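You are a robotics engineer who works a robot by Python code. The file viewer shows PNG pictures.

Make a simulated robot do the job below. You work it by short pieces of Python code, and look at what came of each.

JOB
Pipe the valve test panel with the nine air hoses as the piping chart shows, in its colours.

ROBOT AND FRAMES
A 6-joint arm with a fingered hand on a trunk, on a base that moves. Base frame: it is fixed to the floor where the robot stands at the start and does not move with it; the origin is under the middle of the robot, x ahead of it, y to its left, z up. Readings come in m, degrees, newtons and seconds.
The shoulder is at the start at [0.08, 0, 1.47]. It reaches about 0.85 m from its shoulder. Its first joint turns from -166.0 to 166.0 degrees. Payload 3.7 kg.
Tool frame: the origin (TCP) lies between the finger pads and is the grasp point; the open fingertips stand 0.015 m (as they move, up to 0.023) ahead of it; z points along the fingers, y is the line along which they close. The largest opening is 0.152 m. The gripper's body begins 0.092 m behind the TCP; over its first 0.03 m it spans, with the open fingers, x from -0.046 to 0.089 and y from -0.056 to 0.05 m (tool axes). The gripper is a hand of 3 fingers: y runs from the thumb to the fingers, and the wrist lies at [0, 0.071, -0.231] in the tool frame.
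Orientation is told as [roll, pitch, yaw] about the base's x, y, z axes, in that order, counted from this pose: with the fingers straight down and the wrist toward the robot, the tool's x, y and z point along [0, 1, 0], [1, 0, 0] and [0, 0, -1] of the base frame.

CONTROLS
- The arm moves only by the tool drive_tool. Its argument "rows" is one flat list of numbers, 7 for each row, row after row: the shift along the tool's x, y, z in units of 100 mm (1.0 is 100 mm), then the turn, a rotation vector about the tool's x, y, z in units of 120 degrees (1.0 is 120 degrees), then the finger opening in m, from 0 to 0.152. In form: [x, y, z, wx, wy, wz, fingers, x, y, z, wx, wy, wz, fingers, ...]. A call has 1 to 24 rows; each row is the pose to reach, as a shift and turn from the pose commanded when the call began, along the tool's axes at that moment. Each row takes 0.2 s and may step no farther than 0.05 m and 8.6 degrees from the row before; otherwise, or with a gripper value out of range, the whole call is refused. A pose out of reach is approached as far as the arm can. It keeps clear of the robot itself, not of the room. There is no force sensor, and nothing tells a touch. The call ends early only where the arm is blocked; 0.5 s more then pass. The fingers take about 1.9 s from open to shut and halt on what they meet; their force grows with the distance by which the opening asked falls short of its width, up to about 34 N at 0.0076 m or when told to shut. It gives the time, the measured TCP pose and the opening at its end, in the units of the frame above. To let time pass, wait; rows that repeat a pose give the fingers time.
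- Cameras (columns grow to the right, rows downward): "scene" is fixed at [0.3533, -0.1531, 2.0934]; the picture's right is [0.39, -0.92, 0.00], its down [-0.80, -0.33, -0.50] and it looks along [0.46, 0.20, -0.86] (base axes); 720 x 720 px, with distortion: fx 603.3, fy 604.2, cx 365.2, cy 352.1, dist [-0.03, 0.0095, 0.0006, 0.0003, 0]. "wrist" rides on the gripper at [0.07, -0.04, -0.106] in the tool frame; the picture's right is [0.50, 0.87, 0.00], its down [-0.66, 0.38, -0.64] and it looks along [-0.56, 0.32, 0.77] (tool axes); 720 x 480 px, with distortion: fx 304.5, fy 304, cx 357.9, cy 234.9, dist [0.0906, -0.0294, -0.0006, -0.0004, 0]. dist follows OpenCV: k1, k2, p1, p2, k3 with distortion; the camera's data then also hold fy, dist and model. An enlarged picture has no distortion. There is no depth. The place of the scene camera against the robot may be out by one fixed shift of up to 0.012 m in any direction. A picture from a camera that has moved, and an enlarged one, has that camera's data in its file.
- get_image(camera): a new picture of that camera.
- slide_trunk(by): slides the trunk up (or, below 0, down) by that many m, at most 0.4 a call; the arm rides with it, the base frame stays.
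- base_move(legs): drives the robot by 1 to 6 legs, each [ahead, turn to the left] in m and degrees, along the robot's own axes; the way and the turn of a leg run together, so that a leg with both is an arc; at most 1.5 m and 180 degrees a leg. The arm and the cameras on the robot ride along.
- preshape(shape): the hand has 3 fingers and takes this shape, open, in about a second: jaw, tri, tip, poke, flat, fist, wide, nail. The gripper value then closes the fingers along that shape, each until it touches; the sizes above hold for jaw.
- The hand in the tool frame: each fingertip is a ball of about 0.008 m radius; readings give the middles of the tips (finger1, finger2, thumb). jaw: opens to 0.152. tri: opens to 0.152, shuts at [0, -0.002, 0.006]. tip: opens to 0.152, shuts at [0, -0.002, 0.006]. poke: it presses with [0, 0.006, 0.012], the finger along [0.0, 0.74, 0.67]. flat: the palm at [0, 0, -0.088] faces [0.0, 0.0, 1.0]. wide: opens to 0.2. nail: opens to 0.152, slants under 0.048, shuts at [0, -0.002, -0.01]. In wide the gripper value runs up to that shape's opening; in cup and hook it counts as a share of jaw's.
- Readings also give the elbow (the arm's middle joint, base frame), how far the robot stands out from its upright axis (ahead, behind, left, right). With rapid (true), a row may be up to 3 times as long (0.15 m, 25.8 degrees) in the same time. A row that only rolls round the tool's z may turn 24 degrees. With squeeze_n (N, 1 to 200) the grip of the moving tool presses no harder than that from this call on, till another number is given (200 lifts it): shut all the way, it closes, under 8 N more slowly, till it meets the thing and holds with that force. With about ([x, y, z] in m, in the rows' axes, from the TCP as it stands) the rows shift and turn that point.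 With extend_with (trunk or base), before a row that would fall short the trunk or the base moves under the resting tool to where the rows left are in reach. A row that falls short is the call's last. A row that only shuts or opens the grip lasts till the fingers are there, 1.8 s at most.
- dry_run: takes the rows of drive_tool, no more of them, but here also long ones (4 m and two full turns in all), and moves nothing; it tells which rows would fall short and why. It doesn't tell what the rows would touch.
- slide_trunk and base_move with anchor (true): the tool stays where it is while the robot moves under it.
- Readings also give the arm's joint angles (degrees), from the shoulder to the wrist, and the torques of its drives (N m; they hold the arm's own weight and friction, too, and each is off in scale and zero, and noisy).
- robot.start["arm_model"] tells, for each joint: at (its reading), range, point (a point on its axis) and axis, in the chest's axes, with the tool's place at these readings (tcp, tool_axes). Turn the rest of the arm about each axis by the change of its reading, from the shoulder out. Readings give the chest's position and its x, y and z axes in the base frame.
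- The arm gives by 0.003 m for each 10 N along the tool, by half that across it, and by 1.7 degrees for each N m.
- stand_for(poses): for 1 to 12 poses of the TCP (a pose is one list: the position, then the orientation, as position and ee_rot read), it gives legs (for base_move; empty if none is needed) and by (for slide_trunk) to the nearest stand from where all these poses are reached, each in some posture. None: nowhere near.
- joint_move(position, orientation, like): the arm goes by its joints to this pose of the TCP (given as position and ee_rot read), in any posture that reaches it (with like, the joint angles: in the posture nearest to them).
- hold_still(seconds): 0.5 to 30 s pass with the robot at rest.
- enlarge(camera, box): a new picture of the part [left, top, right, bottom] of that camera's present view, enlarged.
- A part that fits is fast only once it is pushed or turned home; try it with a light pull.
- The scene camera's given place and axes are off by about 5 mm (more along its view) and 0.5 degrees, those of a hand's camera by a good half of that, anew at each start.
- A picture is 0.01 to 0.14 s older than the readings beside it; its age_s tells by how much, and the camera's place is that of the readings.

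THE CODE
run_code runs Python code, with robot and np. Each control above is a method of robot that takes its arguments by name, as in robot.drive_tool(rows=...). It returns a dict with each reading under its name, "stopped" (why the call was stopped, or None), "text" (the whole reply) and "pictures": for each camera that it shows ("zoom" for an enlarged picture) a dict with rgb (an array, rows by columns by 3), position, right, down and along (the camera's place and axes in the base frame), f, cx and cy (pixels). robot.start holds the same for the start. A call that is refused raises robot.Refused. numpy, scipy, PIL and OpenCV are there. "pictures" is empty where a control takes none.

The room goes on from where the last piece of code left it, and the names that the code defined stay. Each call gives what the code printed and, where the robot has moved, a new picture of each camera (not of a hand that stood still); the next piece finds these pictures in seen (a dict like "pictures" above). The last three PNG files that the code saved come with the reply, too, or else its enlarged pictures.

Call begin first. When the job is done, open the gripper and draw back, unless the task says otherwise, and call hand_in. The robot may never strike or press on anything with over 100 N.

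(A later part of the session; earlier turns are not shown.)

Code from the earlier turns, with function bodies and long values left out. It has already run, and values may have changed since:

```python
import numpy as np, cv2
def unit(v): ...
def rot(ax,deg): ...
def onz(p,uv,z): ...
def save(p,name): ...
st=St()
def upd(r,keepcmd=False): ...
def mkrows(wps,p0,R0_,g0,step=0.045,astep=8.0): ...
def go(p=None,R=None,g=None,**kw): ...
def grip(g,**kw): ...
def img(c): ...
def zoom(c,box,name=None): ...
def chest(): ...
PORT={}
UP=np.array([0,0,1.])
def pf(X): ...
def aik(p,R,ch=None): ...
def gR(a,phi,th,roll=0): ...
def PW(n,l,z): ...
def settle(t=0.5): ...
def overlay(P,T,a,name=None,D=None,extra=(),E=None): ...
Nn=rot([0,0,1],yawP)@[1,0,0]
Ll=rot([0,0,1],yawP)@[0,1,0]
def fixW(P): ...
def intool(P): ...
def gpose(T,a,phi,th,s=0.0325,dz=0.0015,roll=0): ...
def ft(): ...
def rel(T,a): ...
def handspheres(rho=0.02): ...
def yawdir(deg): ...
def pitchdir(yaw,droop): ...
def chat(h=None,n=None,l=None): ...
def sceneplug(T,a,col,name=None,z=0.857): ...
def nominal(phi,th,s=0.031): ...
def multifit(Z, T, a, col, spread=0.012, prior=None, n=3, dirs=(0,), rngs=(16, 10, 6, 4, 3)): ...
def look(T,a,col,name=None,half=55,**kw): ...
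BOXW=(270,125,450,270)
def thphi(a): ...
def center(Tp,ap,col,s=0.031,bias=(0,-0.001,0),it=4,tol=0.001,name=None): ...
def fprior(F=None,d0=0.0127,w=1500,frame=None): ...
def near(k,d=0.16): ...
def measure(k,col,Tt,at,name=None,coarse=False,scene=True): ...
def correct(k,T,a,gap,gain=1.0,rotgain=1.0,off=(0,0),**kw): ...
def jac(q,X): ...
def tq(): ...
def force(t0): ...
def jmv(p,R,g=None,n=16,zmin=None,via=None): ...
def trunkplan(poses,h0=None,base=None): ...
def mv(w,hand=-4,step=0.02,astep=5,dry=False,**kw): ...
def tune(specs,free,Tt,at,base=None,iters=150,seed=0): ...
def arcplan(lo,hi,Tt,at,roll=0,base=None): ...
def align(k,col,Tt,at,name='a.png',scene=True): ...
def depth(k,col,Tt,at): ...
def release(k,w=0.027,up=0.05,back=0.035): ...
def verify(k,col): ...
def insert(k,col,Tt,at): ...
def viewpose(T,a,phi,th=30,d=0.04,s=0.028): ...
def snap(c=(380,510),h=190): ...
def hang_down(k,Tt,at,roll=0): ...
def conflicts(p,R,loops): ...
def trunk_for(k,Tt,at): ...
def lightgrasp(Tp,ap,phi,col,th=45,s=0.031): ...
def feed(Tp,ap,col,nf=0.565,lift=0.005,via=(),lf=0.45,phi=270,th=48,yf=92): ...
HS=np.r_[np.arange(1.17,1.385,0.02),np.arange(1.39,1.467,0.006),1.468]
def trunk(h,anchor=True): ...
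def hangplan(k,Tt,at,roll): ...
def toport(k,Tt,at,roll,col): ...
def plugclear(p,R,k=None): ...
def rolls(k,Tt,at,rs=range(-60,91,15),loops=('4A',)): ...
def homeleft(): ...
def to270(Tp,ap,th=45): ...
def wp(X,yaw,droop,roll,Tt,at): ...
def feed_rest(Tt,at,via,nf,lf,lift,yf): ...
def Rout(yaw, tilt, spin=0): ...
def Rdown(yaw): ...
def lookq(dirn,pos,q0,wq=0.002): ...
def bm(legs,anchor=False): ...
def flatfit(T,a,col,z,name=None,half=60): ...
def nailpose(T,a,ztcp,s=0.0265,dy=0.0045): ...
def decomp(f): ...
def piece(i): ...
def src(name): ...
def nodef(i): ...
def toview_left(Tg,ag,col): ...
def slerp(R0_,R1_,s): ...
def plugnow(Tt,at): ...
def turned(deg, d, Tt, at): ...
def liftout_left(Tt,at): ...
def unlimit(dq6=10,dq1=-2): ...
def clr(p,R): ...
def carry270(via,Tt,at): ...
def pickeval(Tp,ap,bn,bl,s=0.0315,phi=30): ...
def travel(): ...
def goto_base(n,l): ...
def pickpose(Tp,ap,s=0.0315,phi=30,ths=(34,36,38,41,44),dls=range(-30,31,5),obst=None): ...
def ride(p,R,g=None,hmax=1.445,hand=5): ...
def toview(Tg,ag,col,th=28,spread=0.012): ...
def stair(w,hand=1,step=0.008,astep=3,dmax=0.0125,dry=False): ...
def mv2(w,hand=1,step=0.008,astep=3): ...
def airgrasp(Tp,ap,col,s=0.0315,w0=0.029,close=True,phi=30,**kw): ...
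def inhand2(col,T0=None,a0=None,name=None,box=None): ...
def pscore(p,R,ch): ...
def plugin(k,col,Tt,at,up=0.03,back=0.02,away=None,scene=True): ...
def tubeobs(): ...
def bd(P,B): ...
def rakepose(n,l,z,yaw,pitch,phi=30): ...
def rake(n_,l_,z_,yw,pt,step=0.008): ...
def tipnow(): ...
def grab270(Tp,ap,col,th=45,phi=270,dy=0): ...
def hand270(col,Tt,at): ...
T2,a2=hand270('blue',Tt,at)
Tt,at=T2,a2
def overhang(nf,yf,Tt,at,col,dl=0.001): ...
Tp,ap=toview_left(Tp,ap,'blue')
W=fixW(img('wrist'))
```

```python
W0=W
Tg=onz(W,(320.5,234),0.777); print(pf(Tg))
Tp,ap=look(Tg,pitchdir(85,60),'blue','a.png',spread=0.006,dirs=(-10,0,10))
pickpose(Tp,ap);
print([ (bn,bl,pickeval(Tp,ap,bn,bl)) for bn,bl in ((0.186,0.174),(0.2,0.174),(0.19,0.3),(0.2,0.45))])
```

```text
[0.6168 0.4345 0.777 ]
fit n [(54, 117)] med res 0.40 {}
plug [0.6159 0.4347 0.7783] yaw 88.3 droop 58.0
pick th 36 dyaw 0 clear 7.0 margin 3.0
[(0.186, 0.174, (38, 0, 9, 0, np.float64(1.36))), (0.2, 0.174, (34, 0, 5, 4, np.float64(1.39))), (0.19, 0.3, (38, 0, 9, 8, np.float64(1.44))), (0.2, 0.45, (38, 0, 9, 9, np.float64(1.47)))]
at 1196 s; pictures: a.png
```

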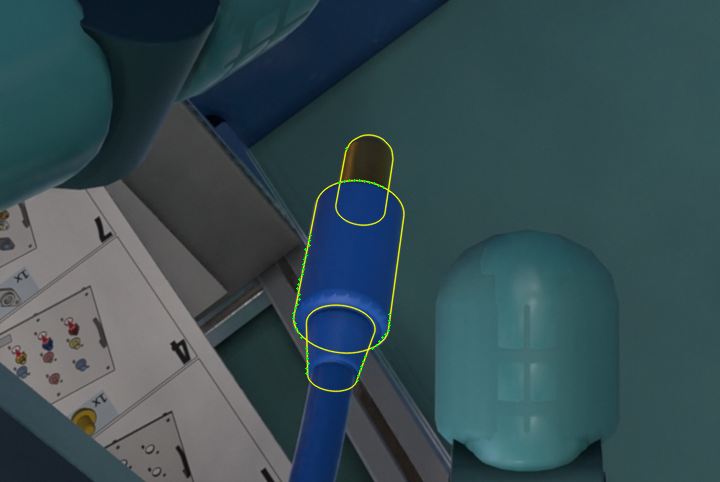

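```python
mv([(st.cp+Ll*0.04+UP*0.012,rot(np.cross(-UP,yawdir(50)),8)@st.cR,None),(PW(0.60,0.52,0.97),Rout(40,45),None)],step=0.02,hand=5)
goto_base(0.195,0.29)
```

```text
base [0.093  0.1738 1.4688] [0.1173, 0.161, -8.2] None tcp [0.5017 0.5221 0.9714]
travel [[0.52, 0.5, 0.97], [0.55, 0.42, 0.97], [0.57, 0.34, 0.98], [0.58, 0.27, 0.98], [0.57, 0.19, 0.98]]
base [0.095  0.2894 1.4687] [0.1341, 0.2725, -7.8] None tcp [0.566  0.287  0.9892]
base [0.1947 0.289  1.4695] [0.2367, 0.2557, -7.8] None tcp [0.666  0.2887 0.9904]
at 1214 s; pictures: scene, wrist
```

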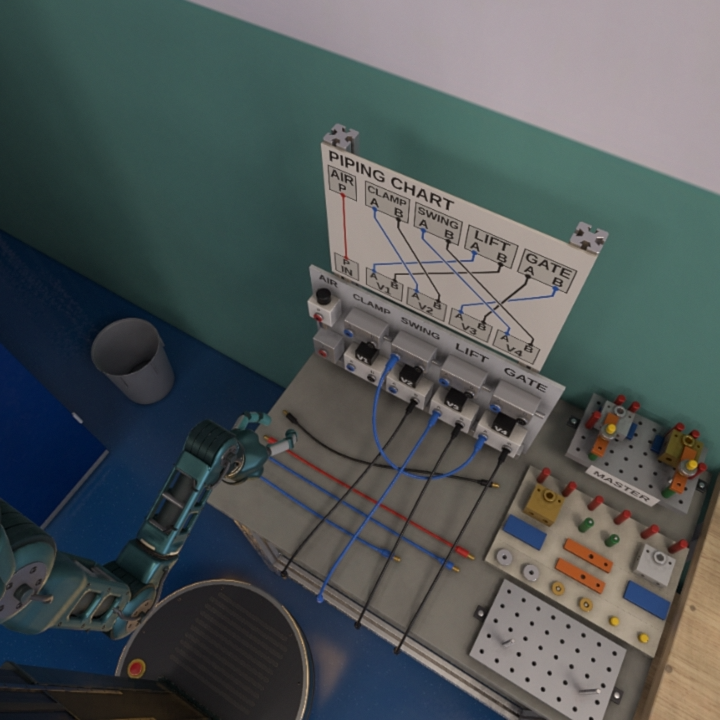

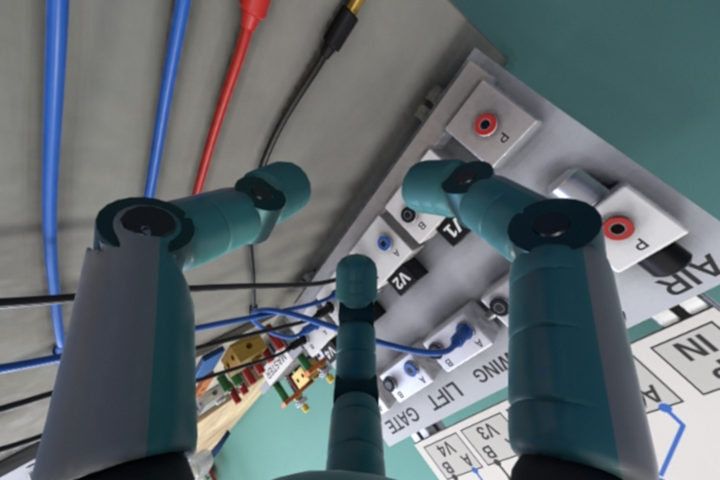

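```python
def hosepts(Tp,ap):
    P=[Tp-ap*s for s in np.arange(0,0.048,0.008)]; h=unit(ap*[1,1,0]); dr=-np.degrees(np.arcsin(ap[2])); yw=np.degrees(np.arctan2(h@Ll,h@Nn))
    for i in range(22): dr=max(dr*0.9-1.5,-8); P.append(P[-1]-pitchdir(yw,dr)*0.008)
    return np.array(P)
def hoseclear(w,Tp,ap,rho=0.03):
    C,r=handspheres(rho); P=hosepts(Tp,ap)
    return round(min((np.linalg.norm((p+C@R.T)[:,None]-P[None],axis=2)-r[:,None]-0.005).min() for p,R,g in mkrows(w,st.cp,st.cR,0,0.01,3))*1e3)
def toview(Tg,ag,col,spread=0.012,ths=(22,18,14,10,6)):
    out=unit(ag*[1,1,0]); yw=np.degrees(np.arctan2(out@Ll,out@Nn))
    for th in ths:
        pv,Rv=viewpose(Tg,ag,30,th=th); pv=pv+out*0.008+UP*0.004
        p1,R1=pv+out*0.05+UP*0.02,slerp(Rv,Rout(yw-50,45),0.25)
        w=[(pv+out*0.09+UP*0.11,slerp(Rv,Rout(yw-50,45),0.85),0.045),(p1,R1,None),(pv,Rv,None)]
        segs,cap=trunkplan([(st.cp,st.cR,0)]+mkrows(w,st.cp,st.cR,0,0.02,5)); hc=hoseclear(w,Tg,ag); print('view th',th,'cap %.1f'%cap,'hose',hc,segs and len(segs))
        if segs and cap>4 and hc>5: break
    else: raise RuntimeError('no view')
    mv(w,hand=5,step=0.02,astep=5); settle()
    return look(Tg,ag,col,'a.png',spread=spread,dirs=(-10,0,10))
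Tp,ap=toview(Tp,ap,'blue'); pickpose(Tp,ap);
```

```text
view th 22 cap -0.5 hose 18 None
view th 18 cap 0.0 hose 16 None
view th 14 cap 0.8 hose 14 None
view th 10 cap 1.7 hose 12 1
view th 6 cap 2.8 hose 10 1
Traceback (most recent call last):
  File "code189", line 19, in <module>
    Tp,ap=toview(Tp,ap,'blue'); pickpose(Tp,ap);
          ~~~~~~^^^^^^^^^^^^^^
  File "code189", line 16, in toview
    else: raise RuntimeError('no view')
          ^^^^^^^^^^^^^^^^^^^^^^^^^^^^^
RuntimeError: no view
at 1214 s; pictures: none, as the robot has not moved
```

```python
def toview(Tg,ag,col,spread=0.010,**kw):
    p,R=pickpose(Tg,ag,**kw); out=unit(ag*[1,1,0]); yw=np.degrees(np.arctan2(out@Ll,out@Nn)); Ro=Rout(yw-50,45)
    e=R@np.array([0.866,0.5,0]); u=unit(e*0.85-R[:,2]*0.5); best_=None
    for f in (0.15,0.25,0.35):
      for d in (0.035,0.045):
        w=[(p+u*0.10+UP*0.08,slerp(R,Ro,0.9),0.045),(p+u*0.07+UP*0.02,slerp(R,Ro,f+0.25),None),(p+u*d+UP*0.004,slerp(R,Ro,f),None)]
        segs,cap=trunkplan([(st.cp,st.cR,0)]+mkrows(w,st.cp,st.cR,0,0.02,5)); hc=hoseclear(w,Tg,ag)
        sc=min(cap,7)+min(hc,10)*0.5-f*4-(0 if segs else 99)
        if best_ is None or sc>best_[0]: best_=(sc,f,d,cap,hc,w)
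    print('view f %.2f d %.3f cap %.1f hose %d'%best_[1:5]); assert best_[3]>3 and best_[4]>3
    mv(best_[5],hand=4,step=0.02,astep=5); settle()
    return look(Tg,ag,col,'a.png',spread=spread,dirs=(-10,0,10))
Tq,aq=toview(Tp,ap,'blue'); pickpose(Tq,aq);
```

```text
pick th 38 dyaw 0 clear 8.9 margin 7.5
view f 0.25 d 0.035 cap 8.1 hose 18
fit n [(118, 177)] med res 0.27 {}
plug [0.6167 0.4344 0.7784] yaw 88.4 droop 57.4
pick th 34 dyaw 0 clear 4.1 margin 9.9
at 1219 s; pictures: scene, wrist, a.png
```

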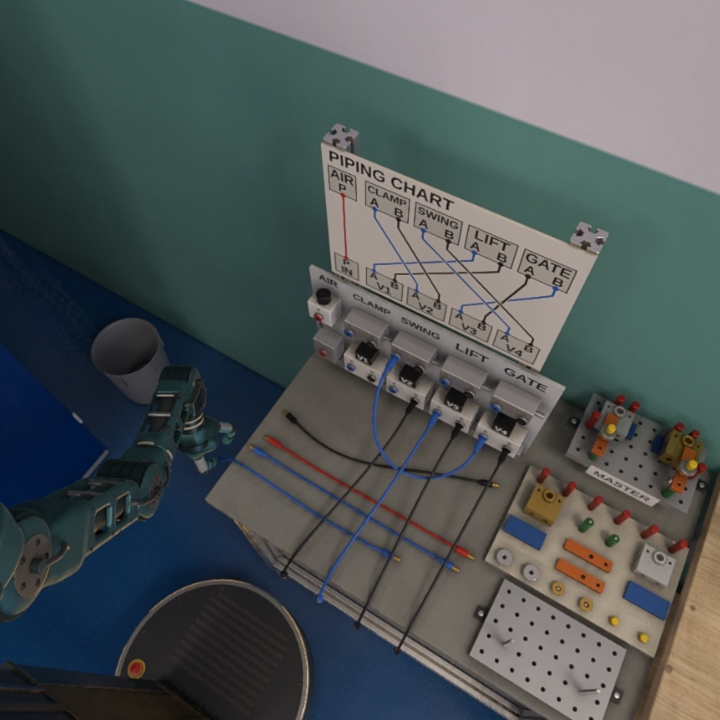

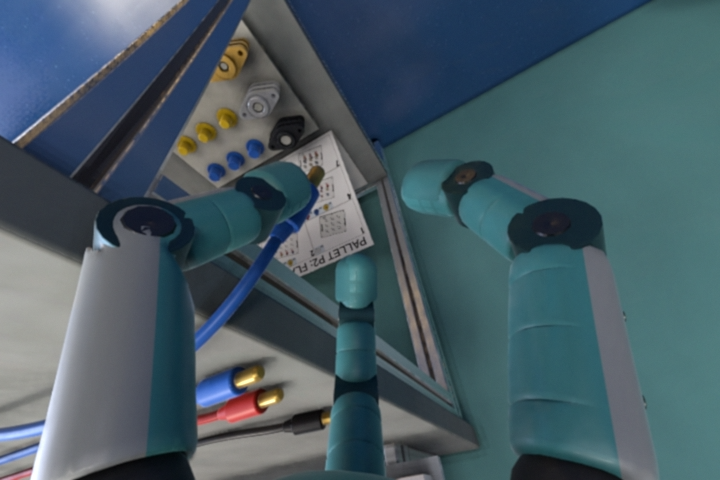

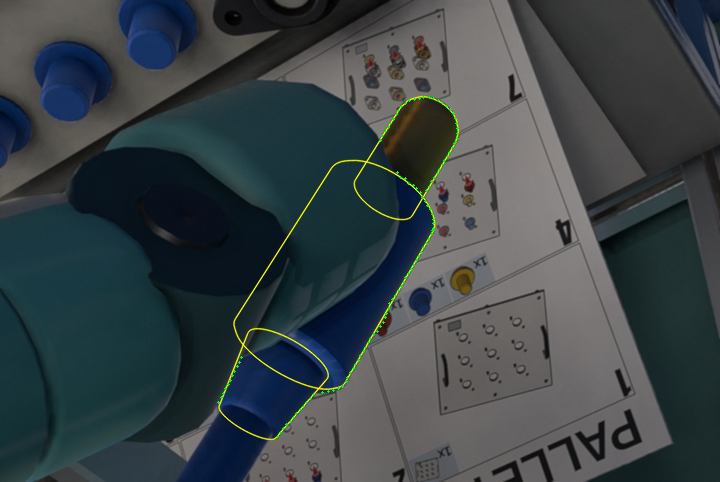

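```python
def airgrasp(Tp,ap,col,s=0.0315,w0=0.029,close=True,phi=30,**kw):
    p,R=pickpose(Tp,ap,s,phi,**kw); f=np.radians(phi); e=R@np.array([np.cos(f),np.sin(f),0]); u=unit(e*0.85-R[:,2]*0.5)
    w=[(p+u*0.024,slerp(R,st.cR,0.45),w0+0.004),(p+u*0.009,slerp(R,st.cR,0.12),w0),(p+u*0.001,R,None)]
    mv2(w,hand=1); settle()
    Tt,at=center(Tp,ap,col,s,name='a.png'); rel(Tt,at)
    e=Tt-at*s-np.array([0,-0.001,0.0055])
    if np.linalg.norm(e)>0.002 or not close: st.Tt,st.at=Tt,at; raise RuntimeError('not closing')
    grip(0.0,squeeze_n=10,quiet=True); settle(0.5); print(ft())
    return inhand2(col,name='b.png')
Tp,ap=Tq,aq
Tt,at=airgrasp(Tp,ap,'blue',ths=(36,38))
print(st.q,st.r['chest position'])
```

```text
pick th 36 dyaw 5 clear 4.6 margin 6.9
mv: clear 6 cap 8.8 [(0, 5, 1.462, 7), (4, 6, 1.45, 7)]
fit n [(128, 145)] med res 0.31 {}
  centre err [ 0.7063 -1.6284 -1.9821] (34.3, 36.7) track [ 1.2696  0.2977 -0.7185]
fit n [(117, 141)] med res 0.24 {}
  centre err [0.5543 0.0391 0.8154] (34.5, 36.4) track [ 0.9658  1.0135 -0.0105]
s 19.3 up 19.6 left 2.1 d 19.7 | s 37.1 up -7.2 left -22.1 d 23.2 | s 39.6 up -10.4 left 16.0 d 19.1
('rho', array([13.7, 13. , 12.1]), 'z', array([5.3, 5.7, 4.6]), 'w', 0.0119, 'h', array([-43.6, -42.8, -41.7]))
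  T_t [10.1  7.8 32.9] (22.5, 34.6) [69, 67, 54]
s 25.2 up 11.4 left 1.7 d 11.5 | s 31.9 up -5.6 left -11.4 d 12.7 | s 33.7 up -7.6 left 10.4 d 12.9
[ -24.4   33.     0.    31.7   -8.5 -105.7   -7.1] [0.235, 0.2585, 1.4511]
at 1226 s; pictures: scene, wrist, a.png, b.png
```

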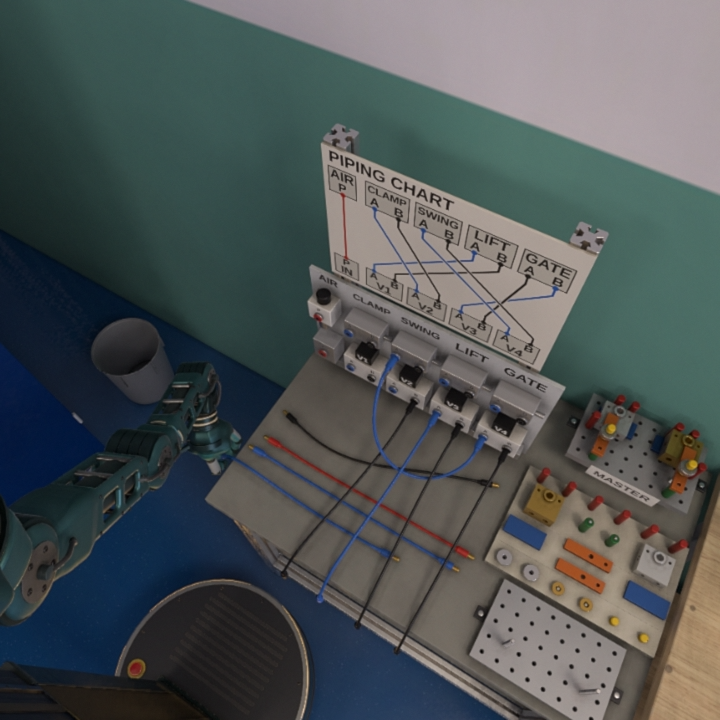

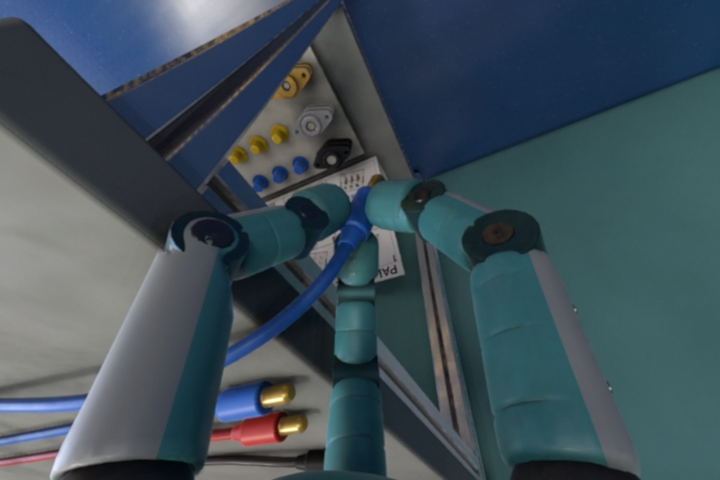

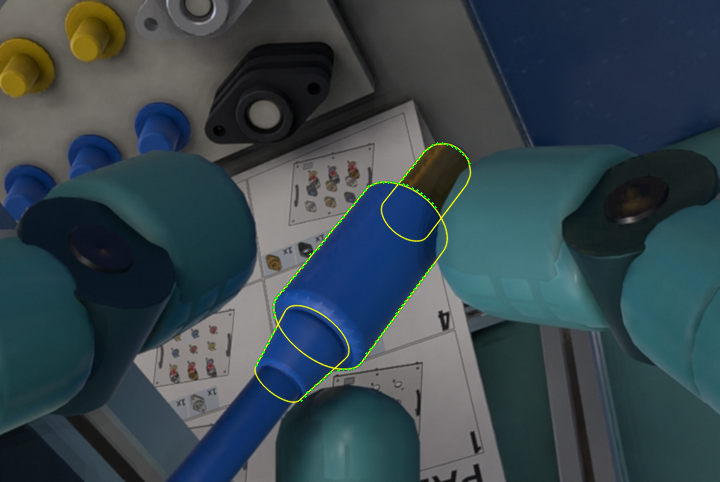

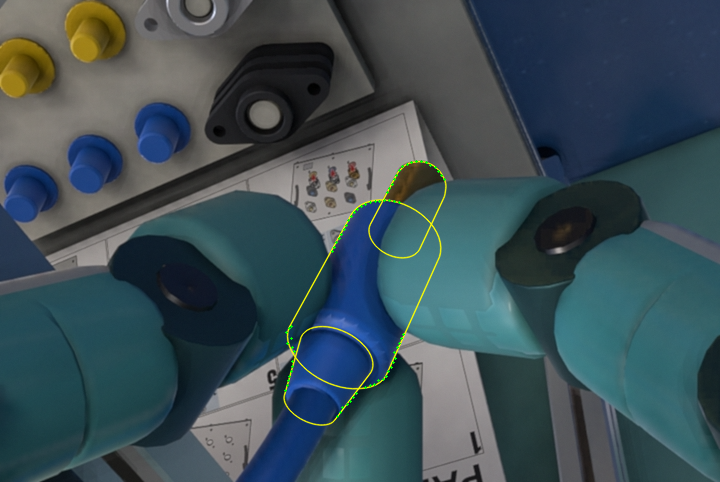

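```python
def pullout(Tt,at,lane,lout=0.62):
    by=1.468-st.r['chest position'][2]
    if by>0.008: upd(robot.slide_trunk(by=float(by)))
    unlimit(8,-3)
    T,y,dr=plugnow(Tt,at); print(T,y,dr)
    S=[[T[0]+0.01,0.51,max(0.85,T[2]+0.02),72,30,0],[T[0]+0.03,lout,0.97,58,0,0],[0.74,lout,1.16,38,-20,0],[0.81,0.44,1.34,12,-15,0],[0.81,lane,1.34,0,-10,0]]
    F=[[.01,.01,.01,10,15,20],[.03,.02,.02,15,15,20],[.03,.03,.02,15,15,25],[.01,.03,.01,15,12,30],[0,0,0,3,8,25]]
    w=tune(S,F,Tt,at); mv(w,dry=True); ims=[]
    mv(w[:2],step=0.018,astep=5); ims.append(snap())
    mv(w[2:3],step=0.02,astep=5); ims.append(snap())
    mv(w[3:],step=0.018,astep=5); settle(1); ims.append(snap()); print(ft()[:6])
    save(np.hstack(ims),'a.png')
pullout(Tt,at,0.195)
bm([[-0.24,0]]); settle(3)
```

```text
unlimit [15, 21, 27, 33] [0.6363 0.452  0.8207]
[0.6406 0.4652 0.7883] 75.8965205644647 65.95961520544378
tuned 21.6
[[  0.65   0.51   0.85  66.22  26.01 -20.  ]
 [  0.68   0.61   0.98  47.96   1.98   9.42]
 [  0.74   0.61   1.17  36.26 -34.17  -0.61]
 [  0.81   0.42   1.34  20.83 -26.54   4.22]
 [  0.81   0.2    1.34  -0.96 -17.55  21.88]]
mv: clear 35 cap 13.0 [(0, 53, 1.468, 12)]
('rho', array([14. , 13. , 10.7]), 'z', array([5.4, 5.7, 4.9]), 'w', 0.0124)
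base [-0.0426  0.2889  1.4676] [-0.0006, 0.2934, -7.8] None tcp [0.5395 0.1941 1.3287]
at 1248 s; pictures: scene, wrist, a.png
```

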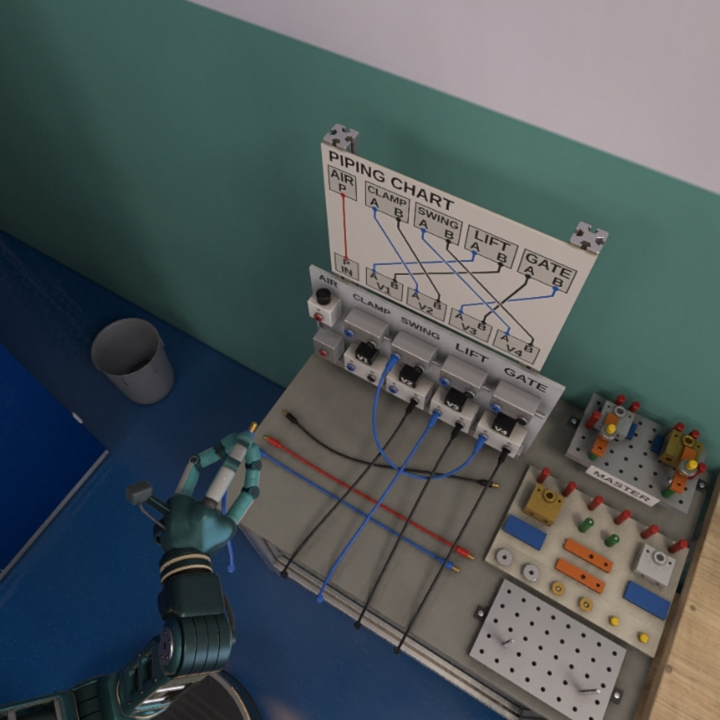

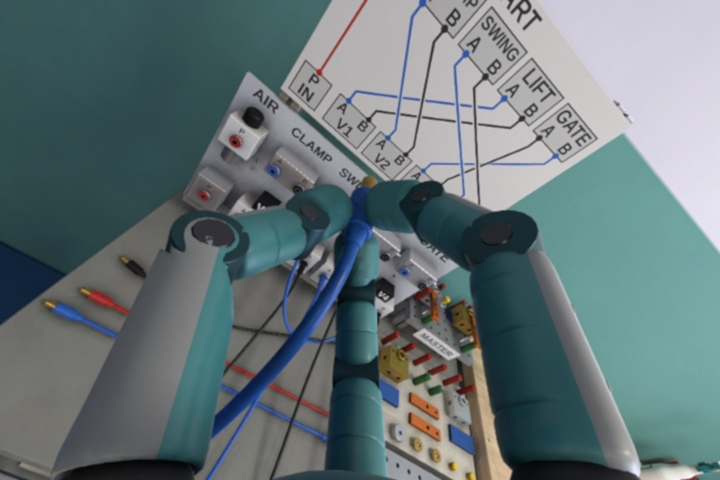

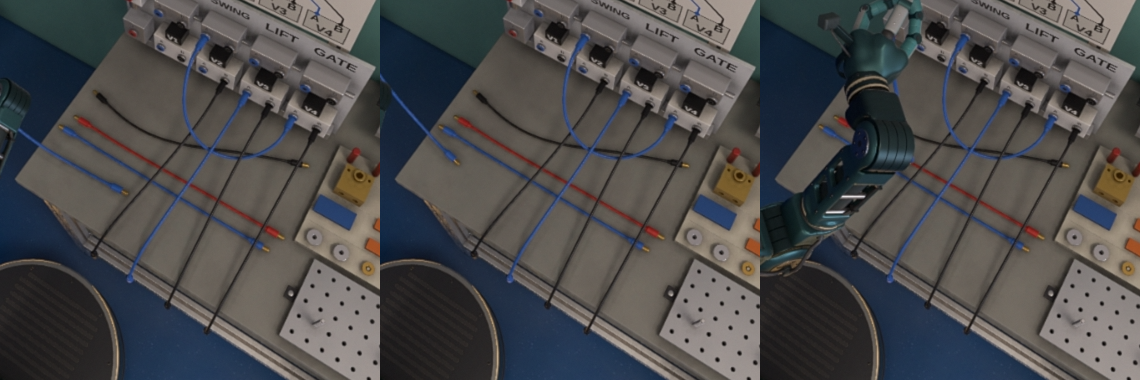

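```python
def drape(Tt,at,lane,roll,lmid,nb=0.195):
    settle(3)
    mv([wp(PW(0.57,lane,1.14),0,-5,roll*0.5,Tt,at),wp(PW(0.70,lmid,1.07),0,0,roll,Tt,at)],step=0.018,astep=5)
    if st.r['chest position'][2]<1.44: trunk(1.468)
    c=pf(np.array(st.r['chest position'])); cp,cR=st.cp.copy(),st.cR.copy()
    print([round(pscore(cp,cR,chat(None,n_,None))[0]) for n_ in np.linspace(c[0],nb,5)])
    bm([[nb-c[0],0]],anchor=True); print(ft()[:6])
drape(Tt,at,0.195,0,0.22)
Tt,at=inhand2('blue',Tt,at,'a.png')
rolls('2A',Tt,at,rs=range(-70,61,10))
```

```text
[40, 34, 29, 24, 19]
base [0.1994 0.2893 1.4689] [0.2381, 0.2604, -7.9] None tcp [0.6697 0.2182 1.0738]
('rho', array([14. , 13. , 10.7]), 'z', array([5.4, 5.7, 4.9]), 'w', 0.0125)
  T_t [ 4.9  6.  37. ] (12.8, 31.9) [29, 50, 53, 32]
s 29.3 up 13.7 left 2.4 d 13.9 | s 33.3 up -5.7 left -9.1 d 10.8 | s 34.2 up -5.4 left 11.6 d 12.8
 roll -70 plug 22 2B box 11 kin 46 {}
 roll -60 plug 18 2B box 11 kin 48 {}
 roll -50 plug 14 2B box 11 kin 49 {}
 roll -40 plug 9 2B box 11 kin 51 {}
 roll -30 plug 5 2B box 11 kin 52 {}
 roll -20 plug 4 2B box 11 kin 49 {}
 roll -10 plug 5 2B box 11 kin 46 {'4A': {'palm': 10}}
 roll 0 plug 9 2B box 11 kin 41 {'4A': {'palm': 5, 'wrist': 9}}
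 roll 10 plug 14 2B box 11 kin 39 {'4A': {'palm': 1, 'wrist': 4}}
 roll 20 plug 20 2B box 11 kin 38 {'4A': {'palm': -1, 'wrist': 2}}
 roll 30 plug 25 2B box 11 kin 35 {'4A': {'palm': -2, 'wrist': 0}}
 roll 40 plug 24 2B box 11 kin 33 {'4A': {'palm': -2, 'wrist': 1, 'cam': 11}}
 roll 50 plug 18 2B box 11 kin 30 {'4A': {'palm': 0, 'wrist': 4, 'cam': -4}}
 roll 60 plug 12 2B box 11 kin 23 {'4A': {'palm': 3, 'wrist': 10, 'cam': -14}}
at 1266 s; pictures: scene, wrist, a.png
```

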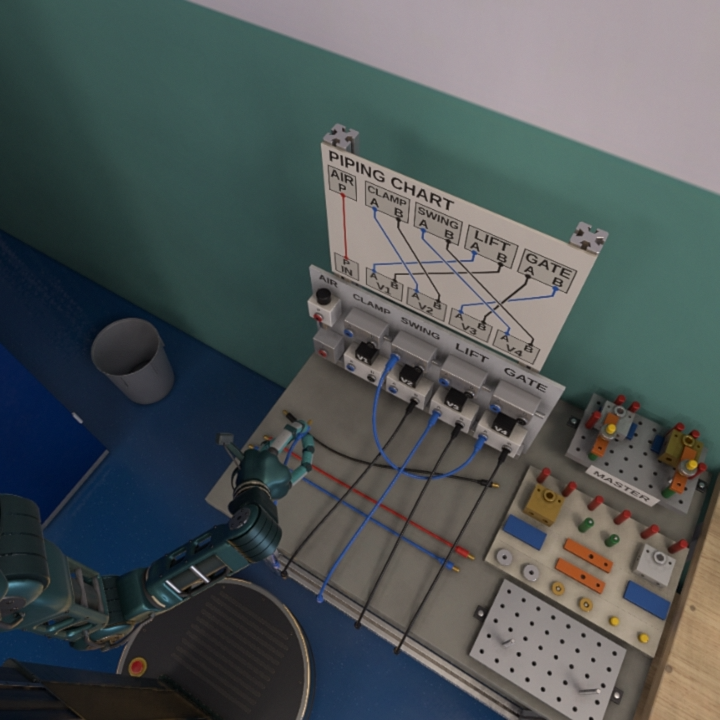

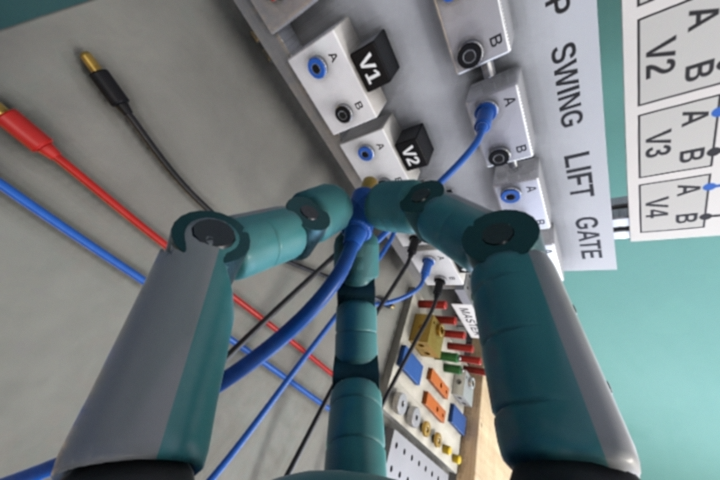

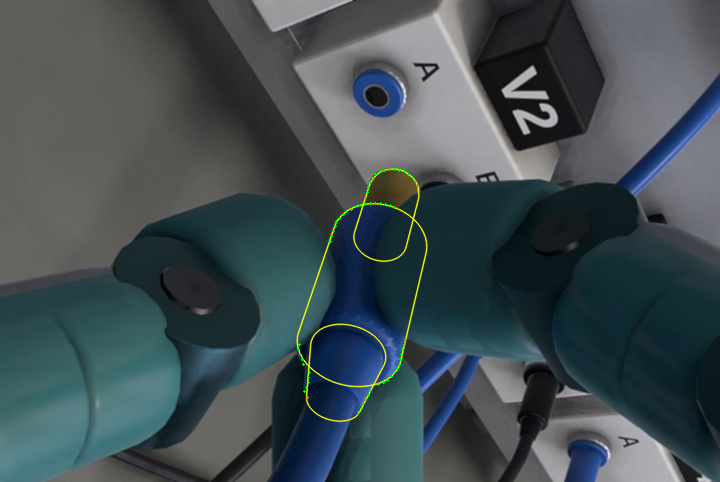

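```python
mv([wp(PW(0.76,0.30,1.01),0,0,-30,Tt,at),wp(PW(0.84,0.22,0.965),0,0,-55,Tt,at),wp(PORT['2A']-Nn*0.03,0,0,-55,Tt,at)],step=0.014,astep=4,hand=8); settle()
print(plugin('2A','blue',Tt,at,away=Ll*0.08+UP*0.04-Nn*0.01))
```

```text
trunk for 2A 1.27 28 [ 15.  20.   0.  97.   6. -74.  -2.]
fit n [(76, 142)] med res 0.51 {}
  2A tip n-32.5 l2.08 z-1.76 yaw -2.8 pitch -0.9 | hand [ 4.8  4.7 34.7] (9.9, 38.7) edges [74, 43] ['CB', '1B', '2A'] [0.8 1.7 0.6]
  2A tip n-11.3 l-0.38 z0.84 yaw -0.0 pitch 0.7 | hand [ 4.3  4.9 35. ] (10.4, 40.6) edges [71, 38] ['CB', '1B', '2A'] [-0.2  0.7  0.4]
  2A tip n-7.0 l-0.01 z0.37 yaw 0.1 pitch -0.0 | hand [ 4.3  4.8 35.2] (10.4, 39.0) edges [71, 37] ['CB', '1B', '2A'] [-0.1  2.2  0.8]
  cmd:arm/force 7.0:4.8/4N 12.0:10.3/5N 18.0:11.8/12N 20.5:15.6/11N 23.0:15.9/14N 11.4:14.8/-5N SEATED
  verify 2A [16.  -0.4 -0. ] 41
True
at 1298 s; pictures: scene, wrist, a.png, b.png
```

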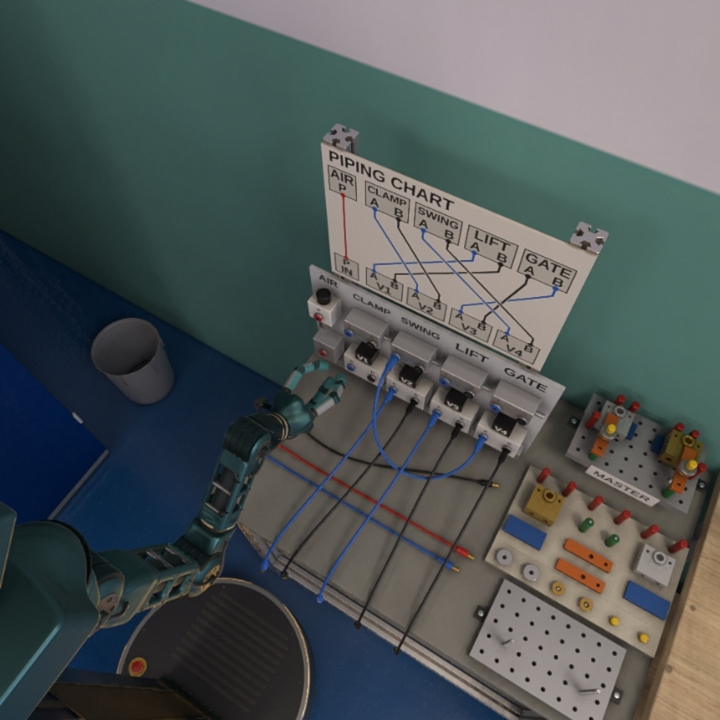

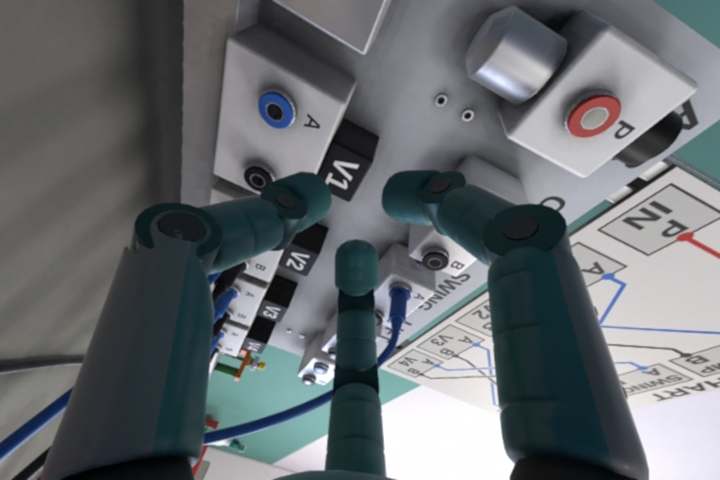

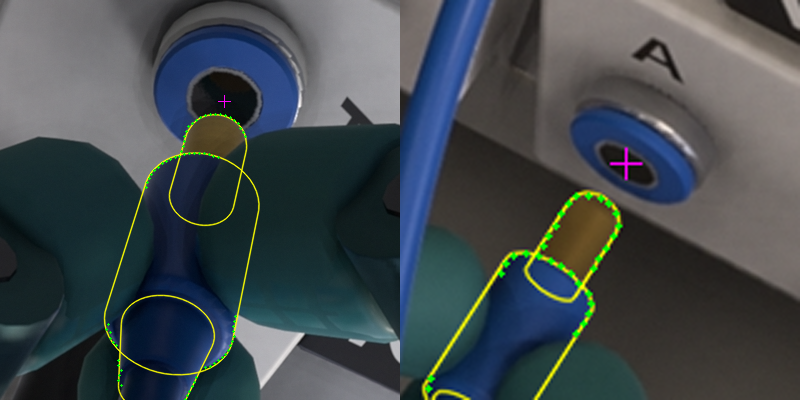

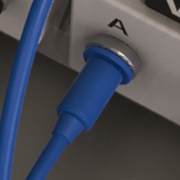

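```python
mv([(PW(0.72,0.30,1.06),gR(yawdir(10),30,20),0.026)],step=0.025,astep=6); trunk(1.468)
Tp,ap=sceneplug(PW(0.766,0.351,0.857),yawdir(77),'black')
for dy in (0,-8):
    a_=rot(UP,dy)@ap; p,R=gpose(Tp,a_,270,45,s=0.031,dz=0.0045); print(dy,clr(p,R),[round(pscore(p,R,chat(h))[0]) for h in (1.25,1.3,1.35,1.4)],aik(p,R,chat(1.3))[0][0].round())
TtL,atL=np.array([-1,-10.5,29.5])*1e-3,nominal(-92,46)[1]
for dr,l_,z_,yw in ((0,0.42,0.868,85),(0,0.452,0.866,92),(12,0.45,0.845,95),(33,0.444,0.816,95),(53,0.431,0.792,95)):
    p,R,_=wp(PW(0.735,l_,z_),yw,dr,0,TtL,atL); print(dr,round(max(pscore(p,R,chat(h))[0] for h in HS)))
```

```text
fit n [(23, 55)] med res 0.22 {}
scene plug [0.7616 0.3516 0.857 ] [ 0.2396  0.9709 -0.    ]
0 {'fing': 1, 'palm': 63, 'wrist': 82, 'cam': 64} [16, 17, 18, -99] [ 22.  29.   0.  61.  85. -98.  89.]
-8 {'fing': 1, 'palm': 63, 'wrist': 82, 'cam': 77} [16, 24, 25, 16] [ 23.  22.   0.  73.  85. -91.  95.]
0 20
0 16
12 20
33 29
53 32
at 1305 s; pictures: scene, wrist, 2125_zoom.png
```

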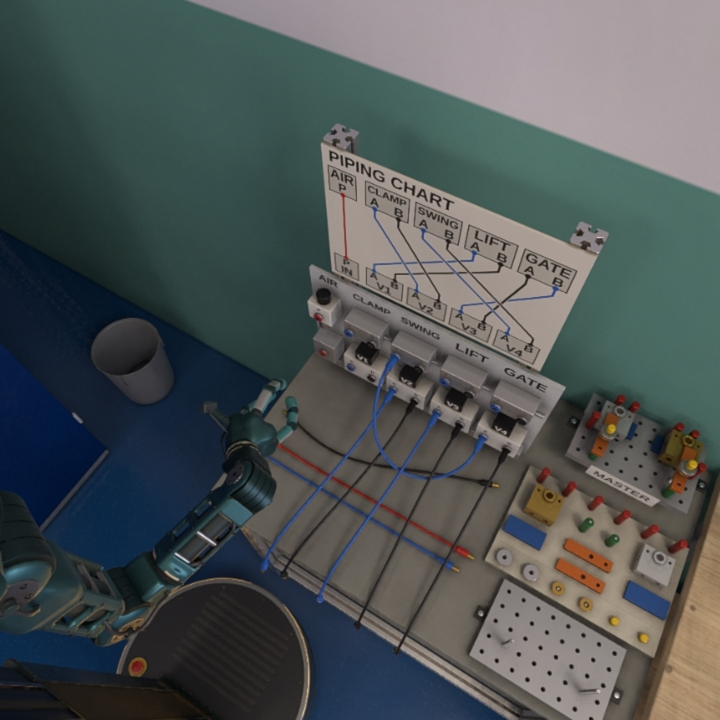

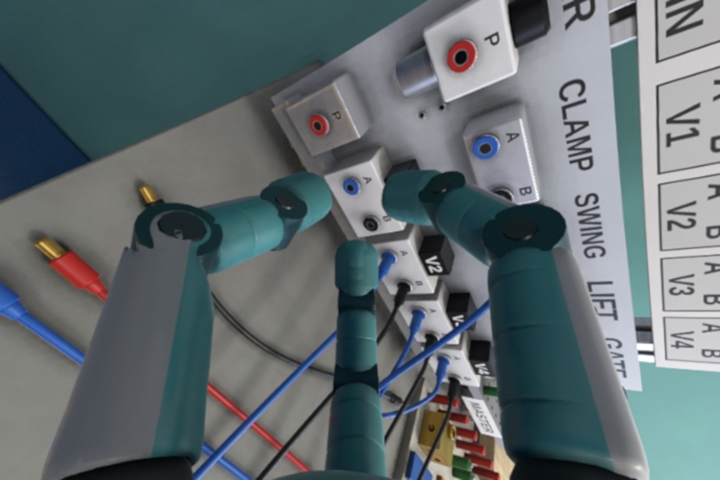

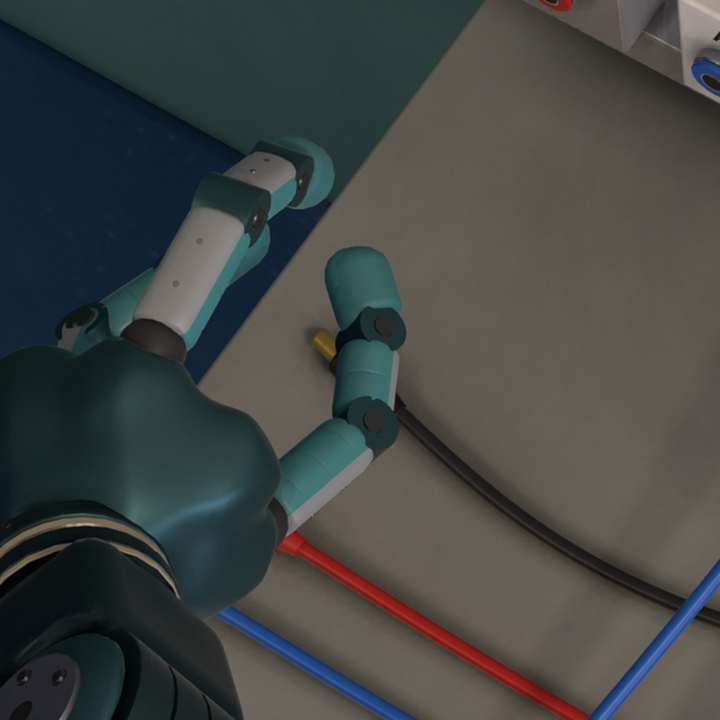

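```python
Tp,ap=PW(0.764,0.3513,0.857),yawdir(76.5)
to270(Tp,ap)
Tt,at=grab270(Tp,ap,'black',dy=-3)
carry270([(0.755,0.41,0.868,85),(0.74,0.452,0.866,95)],Tt,at)
T2,a2=hand270('black',Tt,at)
```

```text
jmv {'m': 17.5, 'jump': 2.4, 'hand': 106.0, 'arm': 203.0, 'q': [21.0, 10.0, 0.0, 80.0, 85.0, -97.0, 89.0], 'q5': 85.7} z [1.05 1.02 1.   0.99 0.98 0.99] n [0.72 0.72 0.71 0.7  0.68 0.66]
fit n [(117, 164)] med res 0.30 {}
plug [0.7618 0.3525 0.8569] yaw 76.9 droop -0.4
down 0.0 [ 9.9  9.4 32.8] F [ 0.1 -0.5 -0.7]
shut ('rho', array([15.4, 14.3,  6.6]), 'z', array([5.9, 6.2, 5.6]), 'w', 0.008, 'h', array([ 7.2,  8.2, 18. ])) F [-0.5 -0.5 -2.5]
('rho', array([15.2, 14.3,  5.7]), 'z', array([6.3, 6.2, 5.6]), 'w', 0.0072)
fit n [(60, 148)] med res 0.24 {}
[ -0.     -11.149   29.0416] [-0.6835 -9.4316 29.4553] (42.6, -89.9)
s 29.0 up 2.7 left -13.5 d 13.8 | s 28.0 up 3.9 left 12.0 d 12.6 | s 20.1 up 13.4 left -0.3 d 13.4
at 1325 s; pictures: scene, wrist, a.png, b.png
```

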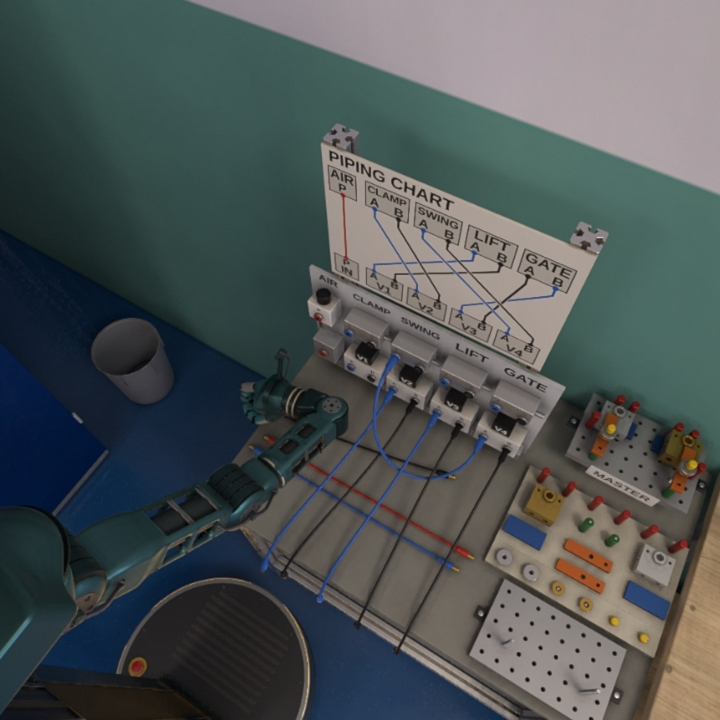

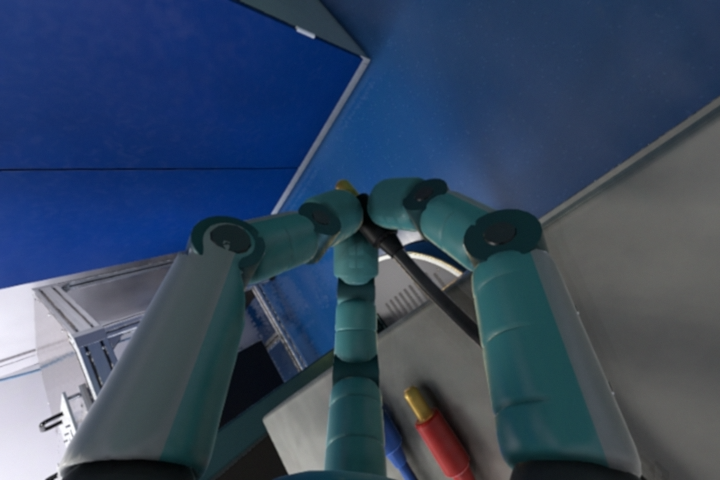

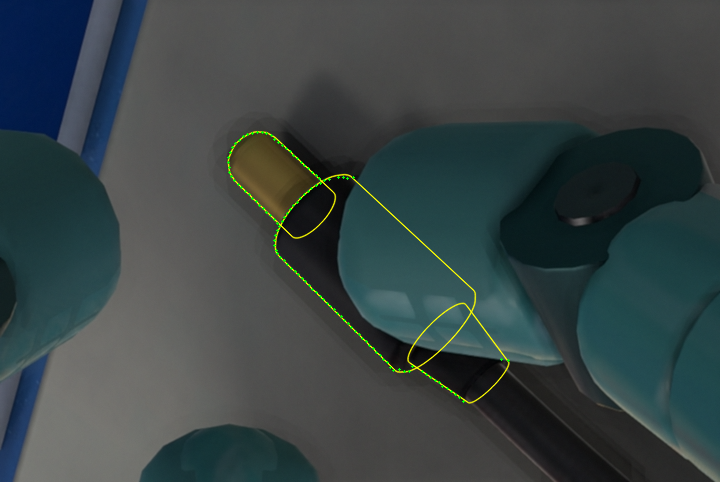

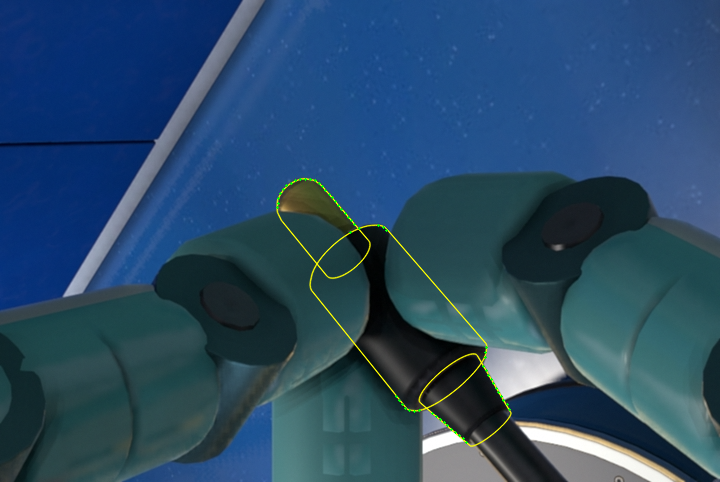

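```python
Tt,at=T2,a2
Tp,ap=overhang(0.733,96,Tt,at,'black')
print(st.r['chest position'])
upd(robot.slide_trunk(by=float(1.468-st.r['chest position'][2]))); print(pf(st.p))
assert st.p[2]>0.93
goto_base(0.25,0.60)
```

```text
fit n [(198, 199)] med res 0.37 {}
plug [0.7287 0.4337 0.7943] yaw 99.3 droop 51.6
[0.2381, 0.2593, 1.3928]
[0.7336 0.4434 0.9357]
base [0.0885 0.2886 1.4705] [0.129, 0.271, -7.8] None tcp [0.6212 0.4421 0.9364]
travel [[0.63, 0.42, 0.93], [0.64, 0.38, 0.93], [0.63, 0.34, 0.95], [0.61, 0.31, 0.96], [0.58, 0.29, 0.98]]
base [0.1111 0.6001 1.4713] [0.1966, 0.5796, -10.8] None tcp [0.584  0.58   0.9876]
base [0.2568 0.5958 1.4705] [0.3339, 0.5566, -10.5] None tcp [0.7294 0.5752 0.989 ]
at 1357 s; pictures: scene, wrist, b.png
```

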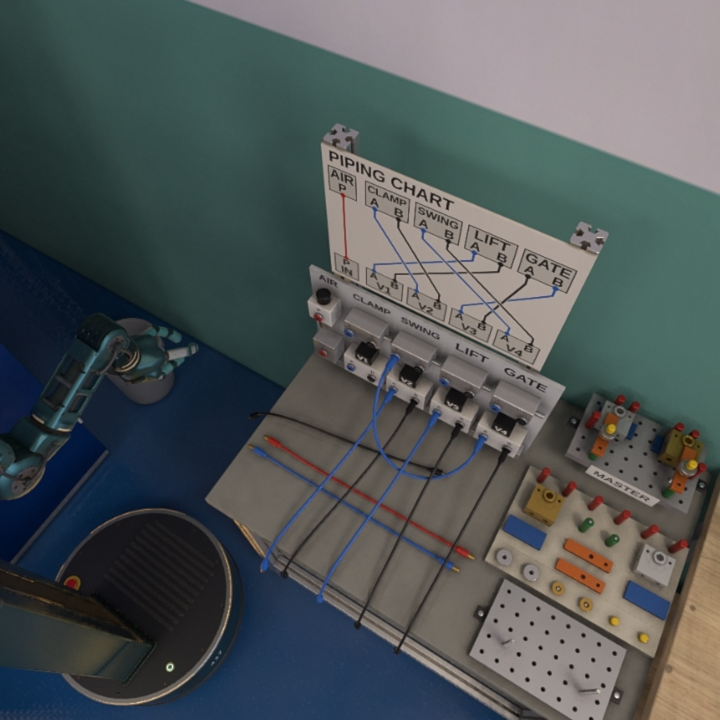

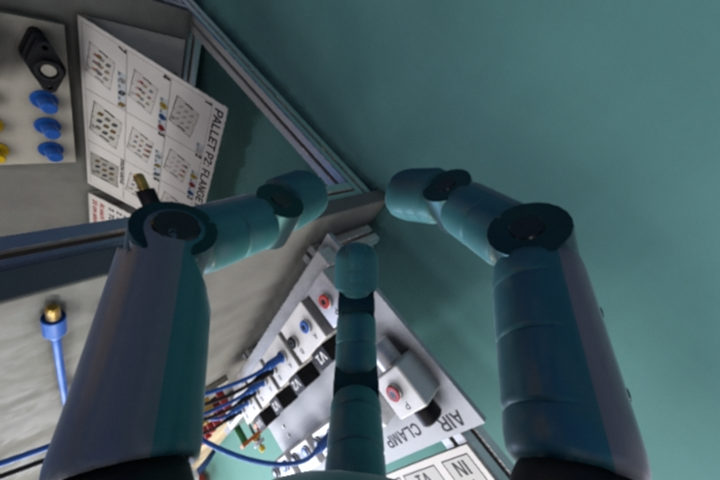

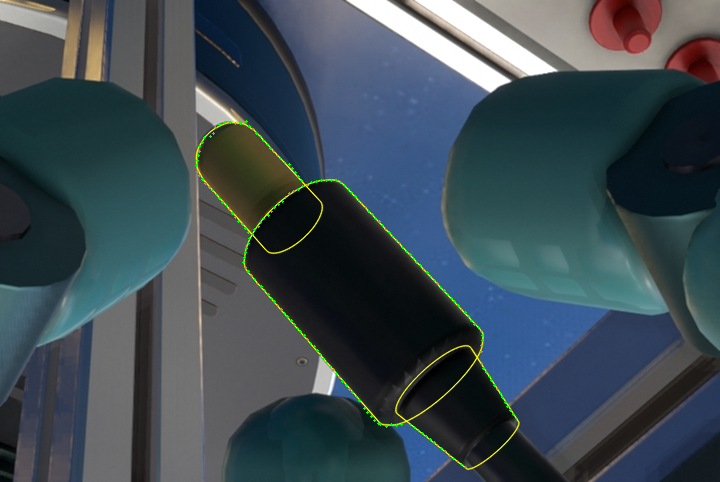

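```python
Tq,aq=toview(Tp,ap,'black',ths=(36,38,41)); pickpose(Tq,aq,ths=(36,38,41));
```

```text
pick th 41 dyaw -10 clear 6.0 margin 13.2
view f 0.15 d 0.035 cap 8.4 hose 19
fit n [(146, 172)] med res 0.29 {}
plug [0.7327 0.4344 0.7918] yaw 101.0 droop 51.4
pick th 41 dyaw -10 clear 5.3 margin 11.3
at 1362 s; pictures: scene, wrist, a.png
```

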